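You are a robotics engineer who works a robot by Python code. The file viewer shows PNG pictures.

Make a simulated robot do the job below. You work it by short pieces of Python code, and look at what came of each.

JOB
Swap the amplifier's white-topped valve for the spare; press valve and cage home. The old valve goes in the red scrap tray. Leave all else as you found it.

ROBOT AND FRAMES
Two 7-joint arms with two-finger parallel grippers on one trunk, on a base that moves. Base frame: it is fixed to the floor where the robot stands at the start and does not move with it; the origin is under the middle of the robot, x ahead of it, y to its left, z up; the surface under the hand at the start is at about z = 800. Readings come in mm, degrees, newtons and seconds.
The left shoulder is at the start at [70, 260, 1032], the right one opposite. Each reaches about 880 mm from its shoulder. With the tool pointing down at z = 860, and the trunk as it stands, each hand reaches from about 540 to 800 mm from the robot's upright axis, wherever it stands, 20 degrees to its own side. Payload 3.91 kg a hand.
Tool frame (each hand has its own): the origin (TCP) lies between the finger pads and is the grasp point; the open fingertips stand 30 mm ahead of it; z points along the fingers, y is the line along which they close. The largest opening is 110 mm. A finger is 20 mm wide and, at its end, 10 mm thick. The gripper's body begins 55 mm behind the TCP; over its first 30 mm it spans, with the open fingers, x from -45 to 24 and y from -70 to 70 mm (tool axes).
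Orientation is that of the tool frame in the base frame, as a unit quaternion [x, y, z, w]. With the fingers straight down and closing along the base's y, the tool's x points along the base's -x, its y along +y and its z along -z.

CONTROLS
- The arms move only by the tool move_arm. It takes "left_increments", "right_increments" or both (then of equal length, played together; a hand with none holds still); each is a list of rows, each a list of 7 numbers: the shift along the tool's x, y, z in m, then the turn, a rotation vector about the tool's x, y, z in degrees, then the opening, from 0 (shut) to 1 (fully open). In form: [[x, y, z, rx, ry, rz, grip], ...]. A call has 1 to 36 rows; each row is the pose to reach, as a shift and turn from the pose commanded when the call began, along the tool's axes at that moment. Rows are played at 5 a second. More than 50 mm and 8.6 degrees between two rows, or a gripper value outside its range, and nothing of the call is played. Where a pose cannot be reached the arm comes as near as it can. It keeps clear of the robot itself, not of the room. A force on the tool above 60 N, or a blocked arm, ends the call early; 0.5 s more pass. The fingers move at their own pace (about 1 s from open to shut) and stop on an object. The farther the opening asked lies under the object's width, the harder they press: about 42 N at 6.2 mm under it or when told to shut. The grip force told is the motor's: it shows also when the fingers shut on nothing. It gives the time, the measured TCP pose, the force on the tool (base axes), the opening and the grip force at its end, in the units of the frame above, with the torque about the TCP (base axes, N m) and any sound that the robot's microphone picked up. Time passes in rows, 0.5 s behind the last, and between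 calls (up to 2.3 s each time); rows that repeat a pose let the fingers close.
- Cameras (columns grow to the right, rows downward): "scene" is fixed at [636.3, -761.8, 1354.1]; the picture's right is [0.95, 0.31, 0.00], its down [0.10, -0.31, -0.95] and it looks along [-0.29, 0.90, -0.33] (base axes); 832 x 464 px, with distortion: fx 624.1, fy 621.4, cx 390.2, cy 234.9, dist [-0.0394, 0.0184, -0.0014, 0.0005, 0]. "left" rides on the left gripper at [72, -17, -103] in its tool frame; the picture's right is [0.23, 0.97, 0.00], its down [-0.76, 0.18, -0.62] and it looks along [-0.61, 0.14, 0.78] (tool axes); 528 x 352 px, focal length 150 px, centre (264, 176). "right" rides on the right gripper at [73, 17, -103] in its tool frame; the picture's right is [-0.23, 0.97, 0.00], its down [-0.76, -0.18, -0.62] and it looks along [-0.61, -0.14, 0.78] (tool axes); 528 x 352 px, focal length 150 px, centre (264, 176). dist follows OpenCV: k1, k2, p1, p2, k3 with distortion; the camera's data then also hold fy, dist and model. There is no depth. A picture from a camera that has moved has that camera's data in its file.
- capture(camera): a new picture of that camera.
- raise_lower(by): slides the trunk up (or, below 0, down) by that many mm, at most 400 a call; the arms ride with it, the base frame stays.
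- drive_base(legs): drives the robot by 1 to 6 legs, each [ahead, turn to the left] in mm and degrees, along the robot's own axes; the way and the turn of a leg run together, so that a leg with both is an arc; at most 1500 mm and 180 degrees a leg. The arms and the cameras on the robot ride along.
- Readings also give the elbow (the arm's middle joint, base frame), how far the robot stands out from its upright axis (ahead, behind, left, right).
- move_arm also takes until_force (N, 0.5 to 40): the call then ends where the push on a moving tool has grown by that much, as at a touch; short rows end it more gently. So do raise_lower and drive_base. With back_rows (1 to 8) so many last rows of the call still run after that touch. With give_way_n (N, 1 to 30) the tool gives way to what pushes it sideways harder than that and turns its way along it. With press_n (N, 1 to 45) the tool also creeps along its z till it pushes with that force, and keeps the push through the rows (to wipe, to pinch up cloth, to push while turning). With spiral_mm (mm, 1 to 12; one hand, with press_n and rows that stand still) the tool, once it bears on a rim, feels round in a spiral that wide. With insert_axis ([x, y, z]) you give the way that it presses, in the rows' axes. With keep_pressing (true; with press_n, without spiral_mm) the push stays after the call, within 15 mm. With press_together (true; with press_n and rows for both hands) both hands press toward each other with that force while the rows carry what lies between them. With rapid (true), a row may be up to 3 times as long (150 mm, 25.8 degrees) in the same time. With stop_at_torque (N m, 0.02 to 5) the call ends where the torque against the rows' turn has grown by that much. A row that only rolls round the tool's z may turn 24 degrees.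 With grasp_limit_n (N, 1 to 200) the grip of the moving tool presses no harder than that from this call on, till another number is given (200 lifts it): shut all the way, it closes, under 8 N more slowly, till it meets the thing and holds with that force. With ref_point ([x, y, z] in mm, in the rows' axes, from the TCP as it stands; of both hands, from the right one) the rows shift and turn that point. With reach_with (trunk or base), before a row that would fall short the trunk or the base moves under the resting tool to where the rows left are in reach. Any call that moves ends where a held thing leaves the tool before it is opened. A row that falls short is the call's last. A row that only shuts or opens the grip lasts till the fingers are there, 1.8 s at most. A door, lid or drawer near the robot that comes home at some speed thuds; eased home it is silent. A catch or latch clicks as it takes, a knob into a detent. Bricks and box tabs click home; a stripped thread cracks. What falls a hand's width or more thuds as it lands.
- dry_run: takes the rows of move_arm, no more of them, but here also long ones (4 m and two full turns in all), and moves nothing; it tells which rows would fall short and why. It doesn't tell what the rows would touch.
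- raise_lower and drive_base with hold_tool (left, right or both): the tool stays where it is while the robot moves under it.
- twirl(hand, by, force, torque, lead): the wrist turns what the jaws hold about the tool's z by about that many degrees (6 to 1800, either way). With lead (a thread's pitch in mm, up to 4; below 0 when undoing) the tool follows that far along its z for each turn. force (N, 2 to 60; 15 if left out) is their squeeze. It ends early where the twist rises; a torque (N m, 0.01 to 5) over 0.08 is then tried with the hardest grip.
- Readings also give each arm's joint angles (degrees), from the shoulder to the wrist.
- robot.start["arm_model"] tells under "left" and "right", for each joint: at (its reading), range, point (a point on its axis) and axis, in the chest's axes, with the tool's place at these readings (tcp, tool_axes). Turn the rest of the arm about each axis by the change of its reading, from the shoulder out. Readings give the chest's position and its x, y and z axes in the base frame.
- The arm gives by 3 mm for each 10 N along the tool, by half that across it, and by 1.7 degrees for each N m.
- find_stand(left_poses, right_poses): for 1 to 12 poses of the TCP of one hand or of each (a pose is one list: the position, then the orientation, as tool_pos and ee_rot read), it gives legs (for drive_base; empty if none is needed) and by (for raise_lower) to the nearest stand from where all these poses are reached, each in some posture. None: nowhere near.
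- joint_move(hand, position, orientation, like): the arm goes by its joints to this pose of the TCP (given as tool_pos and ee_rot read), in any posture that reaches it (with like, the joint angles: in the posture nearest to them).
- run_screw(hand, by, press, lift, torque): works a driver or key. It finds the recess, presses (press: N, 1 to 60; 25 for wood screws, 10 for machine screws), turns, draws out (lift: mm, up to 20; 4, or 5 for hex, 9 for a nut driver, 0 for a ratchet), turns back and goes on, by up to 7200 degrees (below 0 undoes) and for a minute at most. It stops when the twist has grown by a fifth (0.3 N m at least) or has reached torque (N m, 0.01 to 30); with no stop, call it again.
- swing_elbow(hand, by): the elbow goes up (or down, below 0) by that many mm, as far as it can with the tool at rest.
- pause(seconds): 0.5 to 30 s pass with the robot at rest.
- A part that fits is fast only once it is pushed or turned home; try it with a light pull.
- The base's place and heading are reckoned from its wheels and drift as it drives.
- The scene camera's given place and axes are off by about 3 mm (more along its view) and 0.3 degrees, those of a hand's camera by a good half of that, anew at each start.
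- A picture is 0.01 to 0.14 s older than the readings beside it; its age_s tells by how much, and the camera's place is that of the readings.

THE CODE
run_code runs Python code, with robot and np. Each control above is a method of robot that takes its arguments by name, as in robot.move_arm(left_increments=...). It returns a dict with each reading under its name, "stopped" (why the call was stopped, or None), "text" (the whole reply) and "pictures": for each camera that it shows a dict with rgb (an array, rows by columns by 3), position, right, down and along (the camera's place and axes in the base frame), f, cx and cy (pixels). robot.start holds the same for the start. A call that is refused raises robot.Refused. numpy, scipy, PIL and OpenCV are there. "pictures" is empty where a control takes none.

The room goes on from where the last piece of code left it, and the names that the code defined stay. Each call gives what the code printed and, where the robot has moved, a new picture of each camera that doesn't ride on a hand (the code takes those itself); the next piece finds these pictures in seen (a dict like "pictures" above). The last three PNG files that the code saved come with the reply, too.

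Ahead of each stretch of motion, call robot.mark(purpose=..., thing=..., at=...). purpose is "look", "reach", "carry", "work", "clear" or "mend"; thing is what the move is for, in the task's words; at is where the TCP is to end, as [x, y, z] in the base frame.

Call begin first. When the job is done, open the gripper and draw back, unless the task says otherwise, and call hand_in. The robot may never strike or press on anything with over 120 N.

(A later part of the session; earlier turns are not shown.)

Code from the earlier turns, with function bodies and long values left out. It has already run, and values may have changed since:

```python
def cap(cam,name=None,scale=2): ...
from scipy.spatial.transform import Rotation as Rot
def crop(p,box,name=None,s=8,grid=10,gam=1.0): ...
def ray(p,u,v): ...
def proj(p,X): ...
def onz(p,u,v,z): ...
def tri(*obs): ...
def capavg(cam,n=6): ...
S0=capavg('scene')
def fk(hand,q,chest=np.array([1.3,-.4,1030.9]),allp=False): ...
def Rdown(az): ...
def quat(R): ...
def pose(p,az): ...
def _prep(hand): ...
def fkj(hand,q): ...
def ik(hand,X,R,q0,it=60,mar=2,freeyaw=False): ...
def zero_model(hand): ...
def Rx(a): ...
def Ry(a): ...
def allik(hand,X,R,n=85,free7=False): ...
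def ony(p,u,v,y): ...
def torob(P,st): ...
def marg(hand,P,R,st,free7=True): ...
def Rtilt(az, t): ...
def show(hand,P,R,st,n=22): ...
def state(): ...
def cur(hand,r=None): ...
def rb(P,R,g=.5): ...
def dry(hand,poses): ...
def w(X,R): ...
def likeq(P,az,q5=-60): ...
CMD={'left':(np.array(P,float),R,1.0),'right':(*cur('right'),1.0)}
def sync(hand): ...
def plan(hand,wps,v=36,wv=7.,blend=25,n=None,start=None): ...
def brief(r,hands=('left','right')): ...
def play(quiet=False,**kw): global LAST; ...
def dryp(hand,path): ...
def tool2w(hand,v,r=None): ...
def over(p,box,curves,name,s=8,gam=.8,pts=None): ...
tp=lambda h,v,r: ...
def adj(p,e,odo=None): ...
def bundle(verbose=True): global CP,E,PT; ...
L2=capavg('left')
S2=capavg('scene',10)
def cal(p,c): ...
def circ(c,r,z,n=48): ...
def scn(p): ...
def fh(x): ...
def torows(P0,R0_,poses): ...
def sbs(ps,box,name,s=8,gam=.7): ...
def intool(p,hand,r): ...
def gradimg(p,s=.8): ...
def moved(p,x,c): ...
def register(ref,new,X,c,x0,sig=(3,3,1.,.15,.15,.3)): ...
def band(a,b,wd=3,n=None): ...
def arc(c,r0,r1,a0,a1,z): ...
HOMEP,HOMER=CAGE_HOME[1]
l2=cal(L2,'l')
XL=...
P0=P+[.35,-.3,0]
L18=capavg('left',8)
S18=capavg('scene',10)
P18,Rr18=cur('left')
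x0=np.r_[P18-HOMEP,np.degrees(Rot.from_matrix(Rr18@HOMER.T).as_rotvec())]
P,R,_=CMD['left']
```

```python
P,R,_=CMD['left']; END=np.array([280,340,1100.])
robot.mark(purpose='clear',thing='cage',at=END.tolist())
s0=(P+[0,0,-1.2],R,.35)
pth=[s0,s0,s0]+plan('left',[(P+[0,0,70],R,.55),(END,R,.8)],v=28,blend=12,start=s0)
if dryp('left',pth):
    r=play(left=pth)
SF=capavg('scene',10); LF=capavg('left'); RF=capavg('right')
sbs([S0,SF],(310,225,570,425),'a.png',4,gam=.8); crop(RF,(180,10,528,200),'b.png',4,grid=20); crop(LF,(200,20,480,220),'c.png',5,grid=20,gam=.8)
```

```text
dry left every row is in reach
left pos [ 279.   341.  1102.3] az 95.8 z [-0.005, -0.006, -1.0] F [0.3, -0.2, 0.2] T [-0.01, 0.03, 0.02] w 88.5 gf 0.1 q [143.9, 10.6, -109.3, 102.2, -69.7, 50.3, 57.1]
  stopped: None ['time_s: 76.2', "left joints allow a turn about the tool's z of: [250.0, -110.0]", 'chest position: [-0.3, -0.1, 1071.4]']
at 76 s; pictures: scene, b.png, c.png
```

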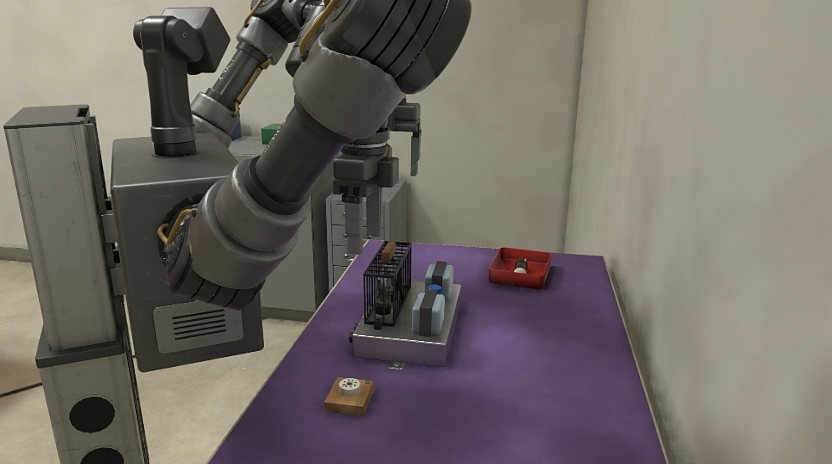

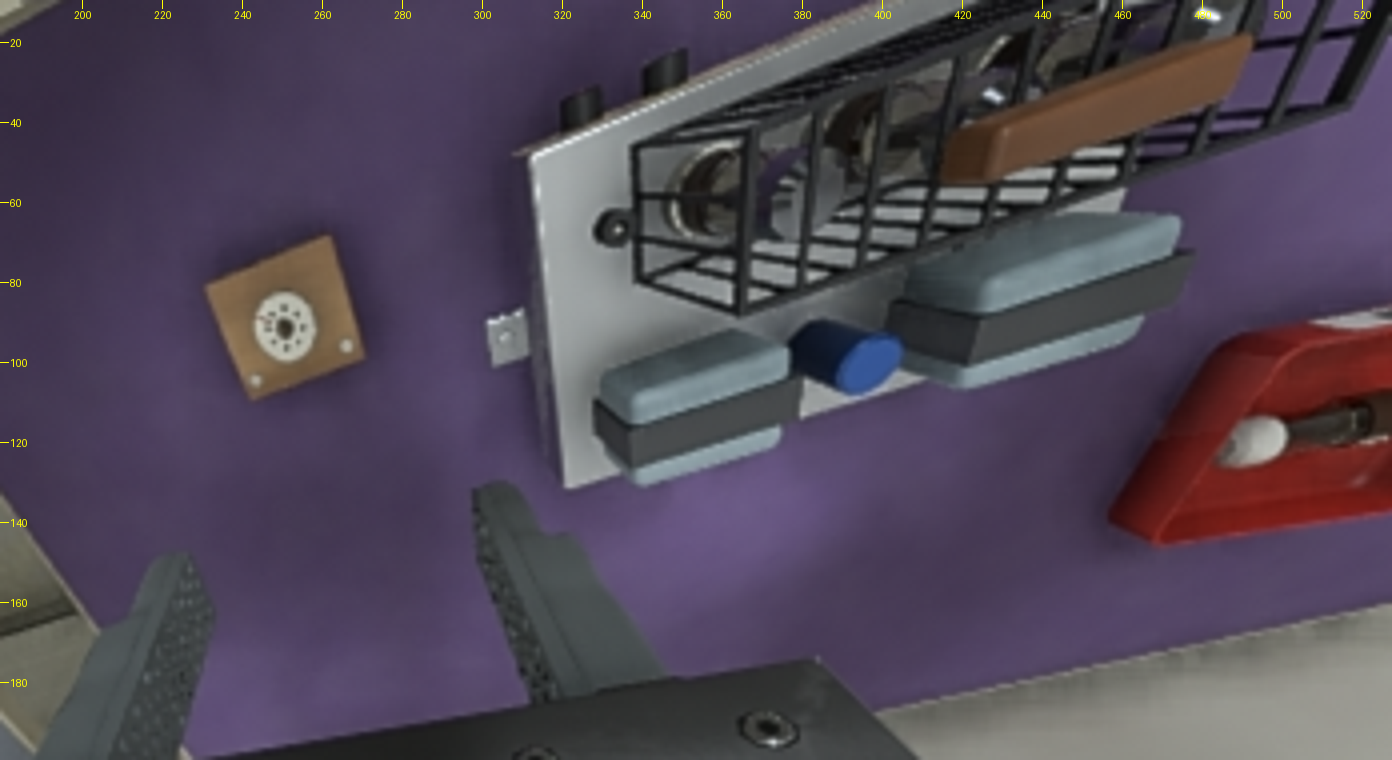

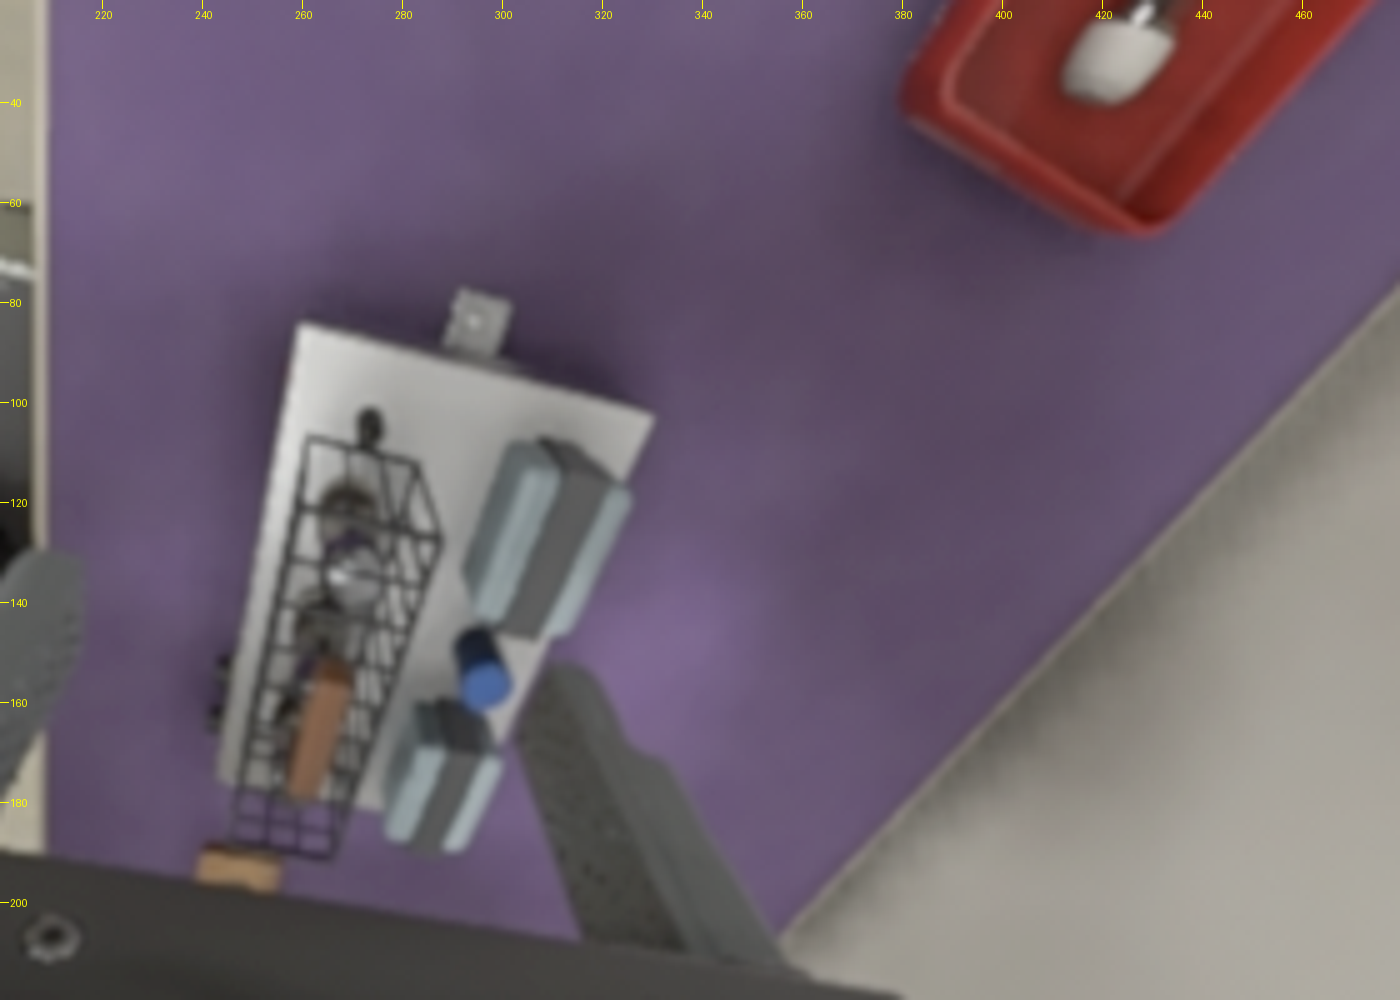

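Request:
hand_in()

```text
Handed in.
```

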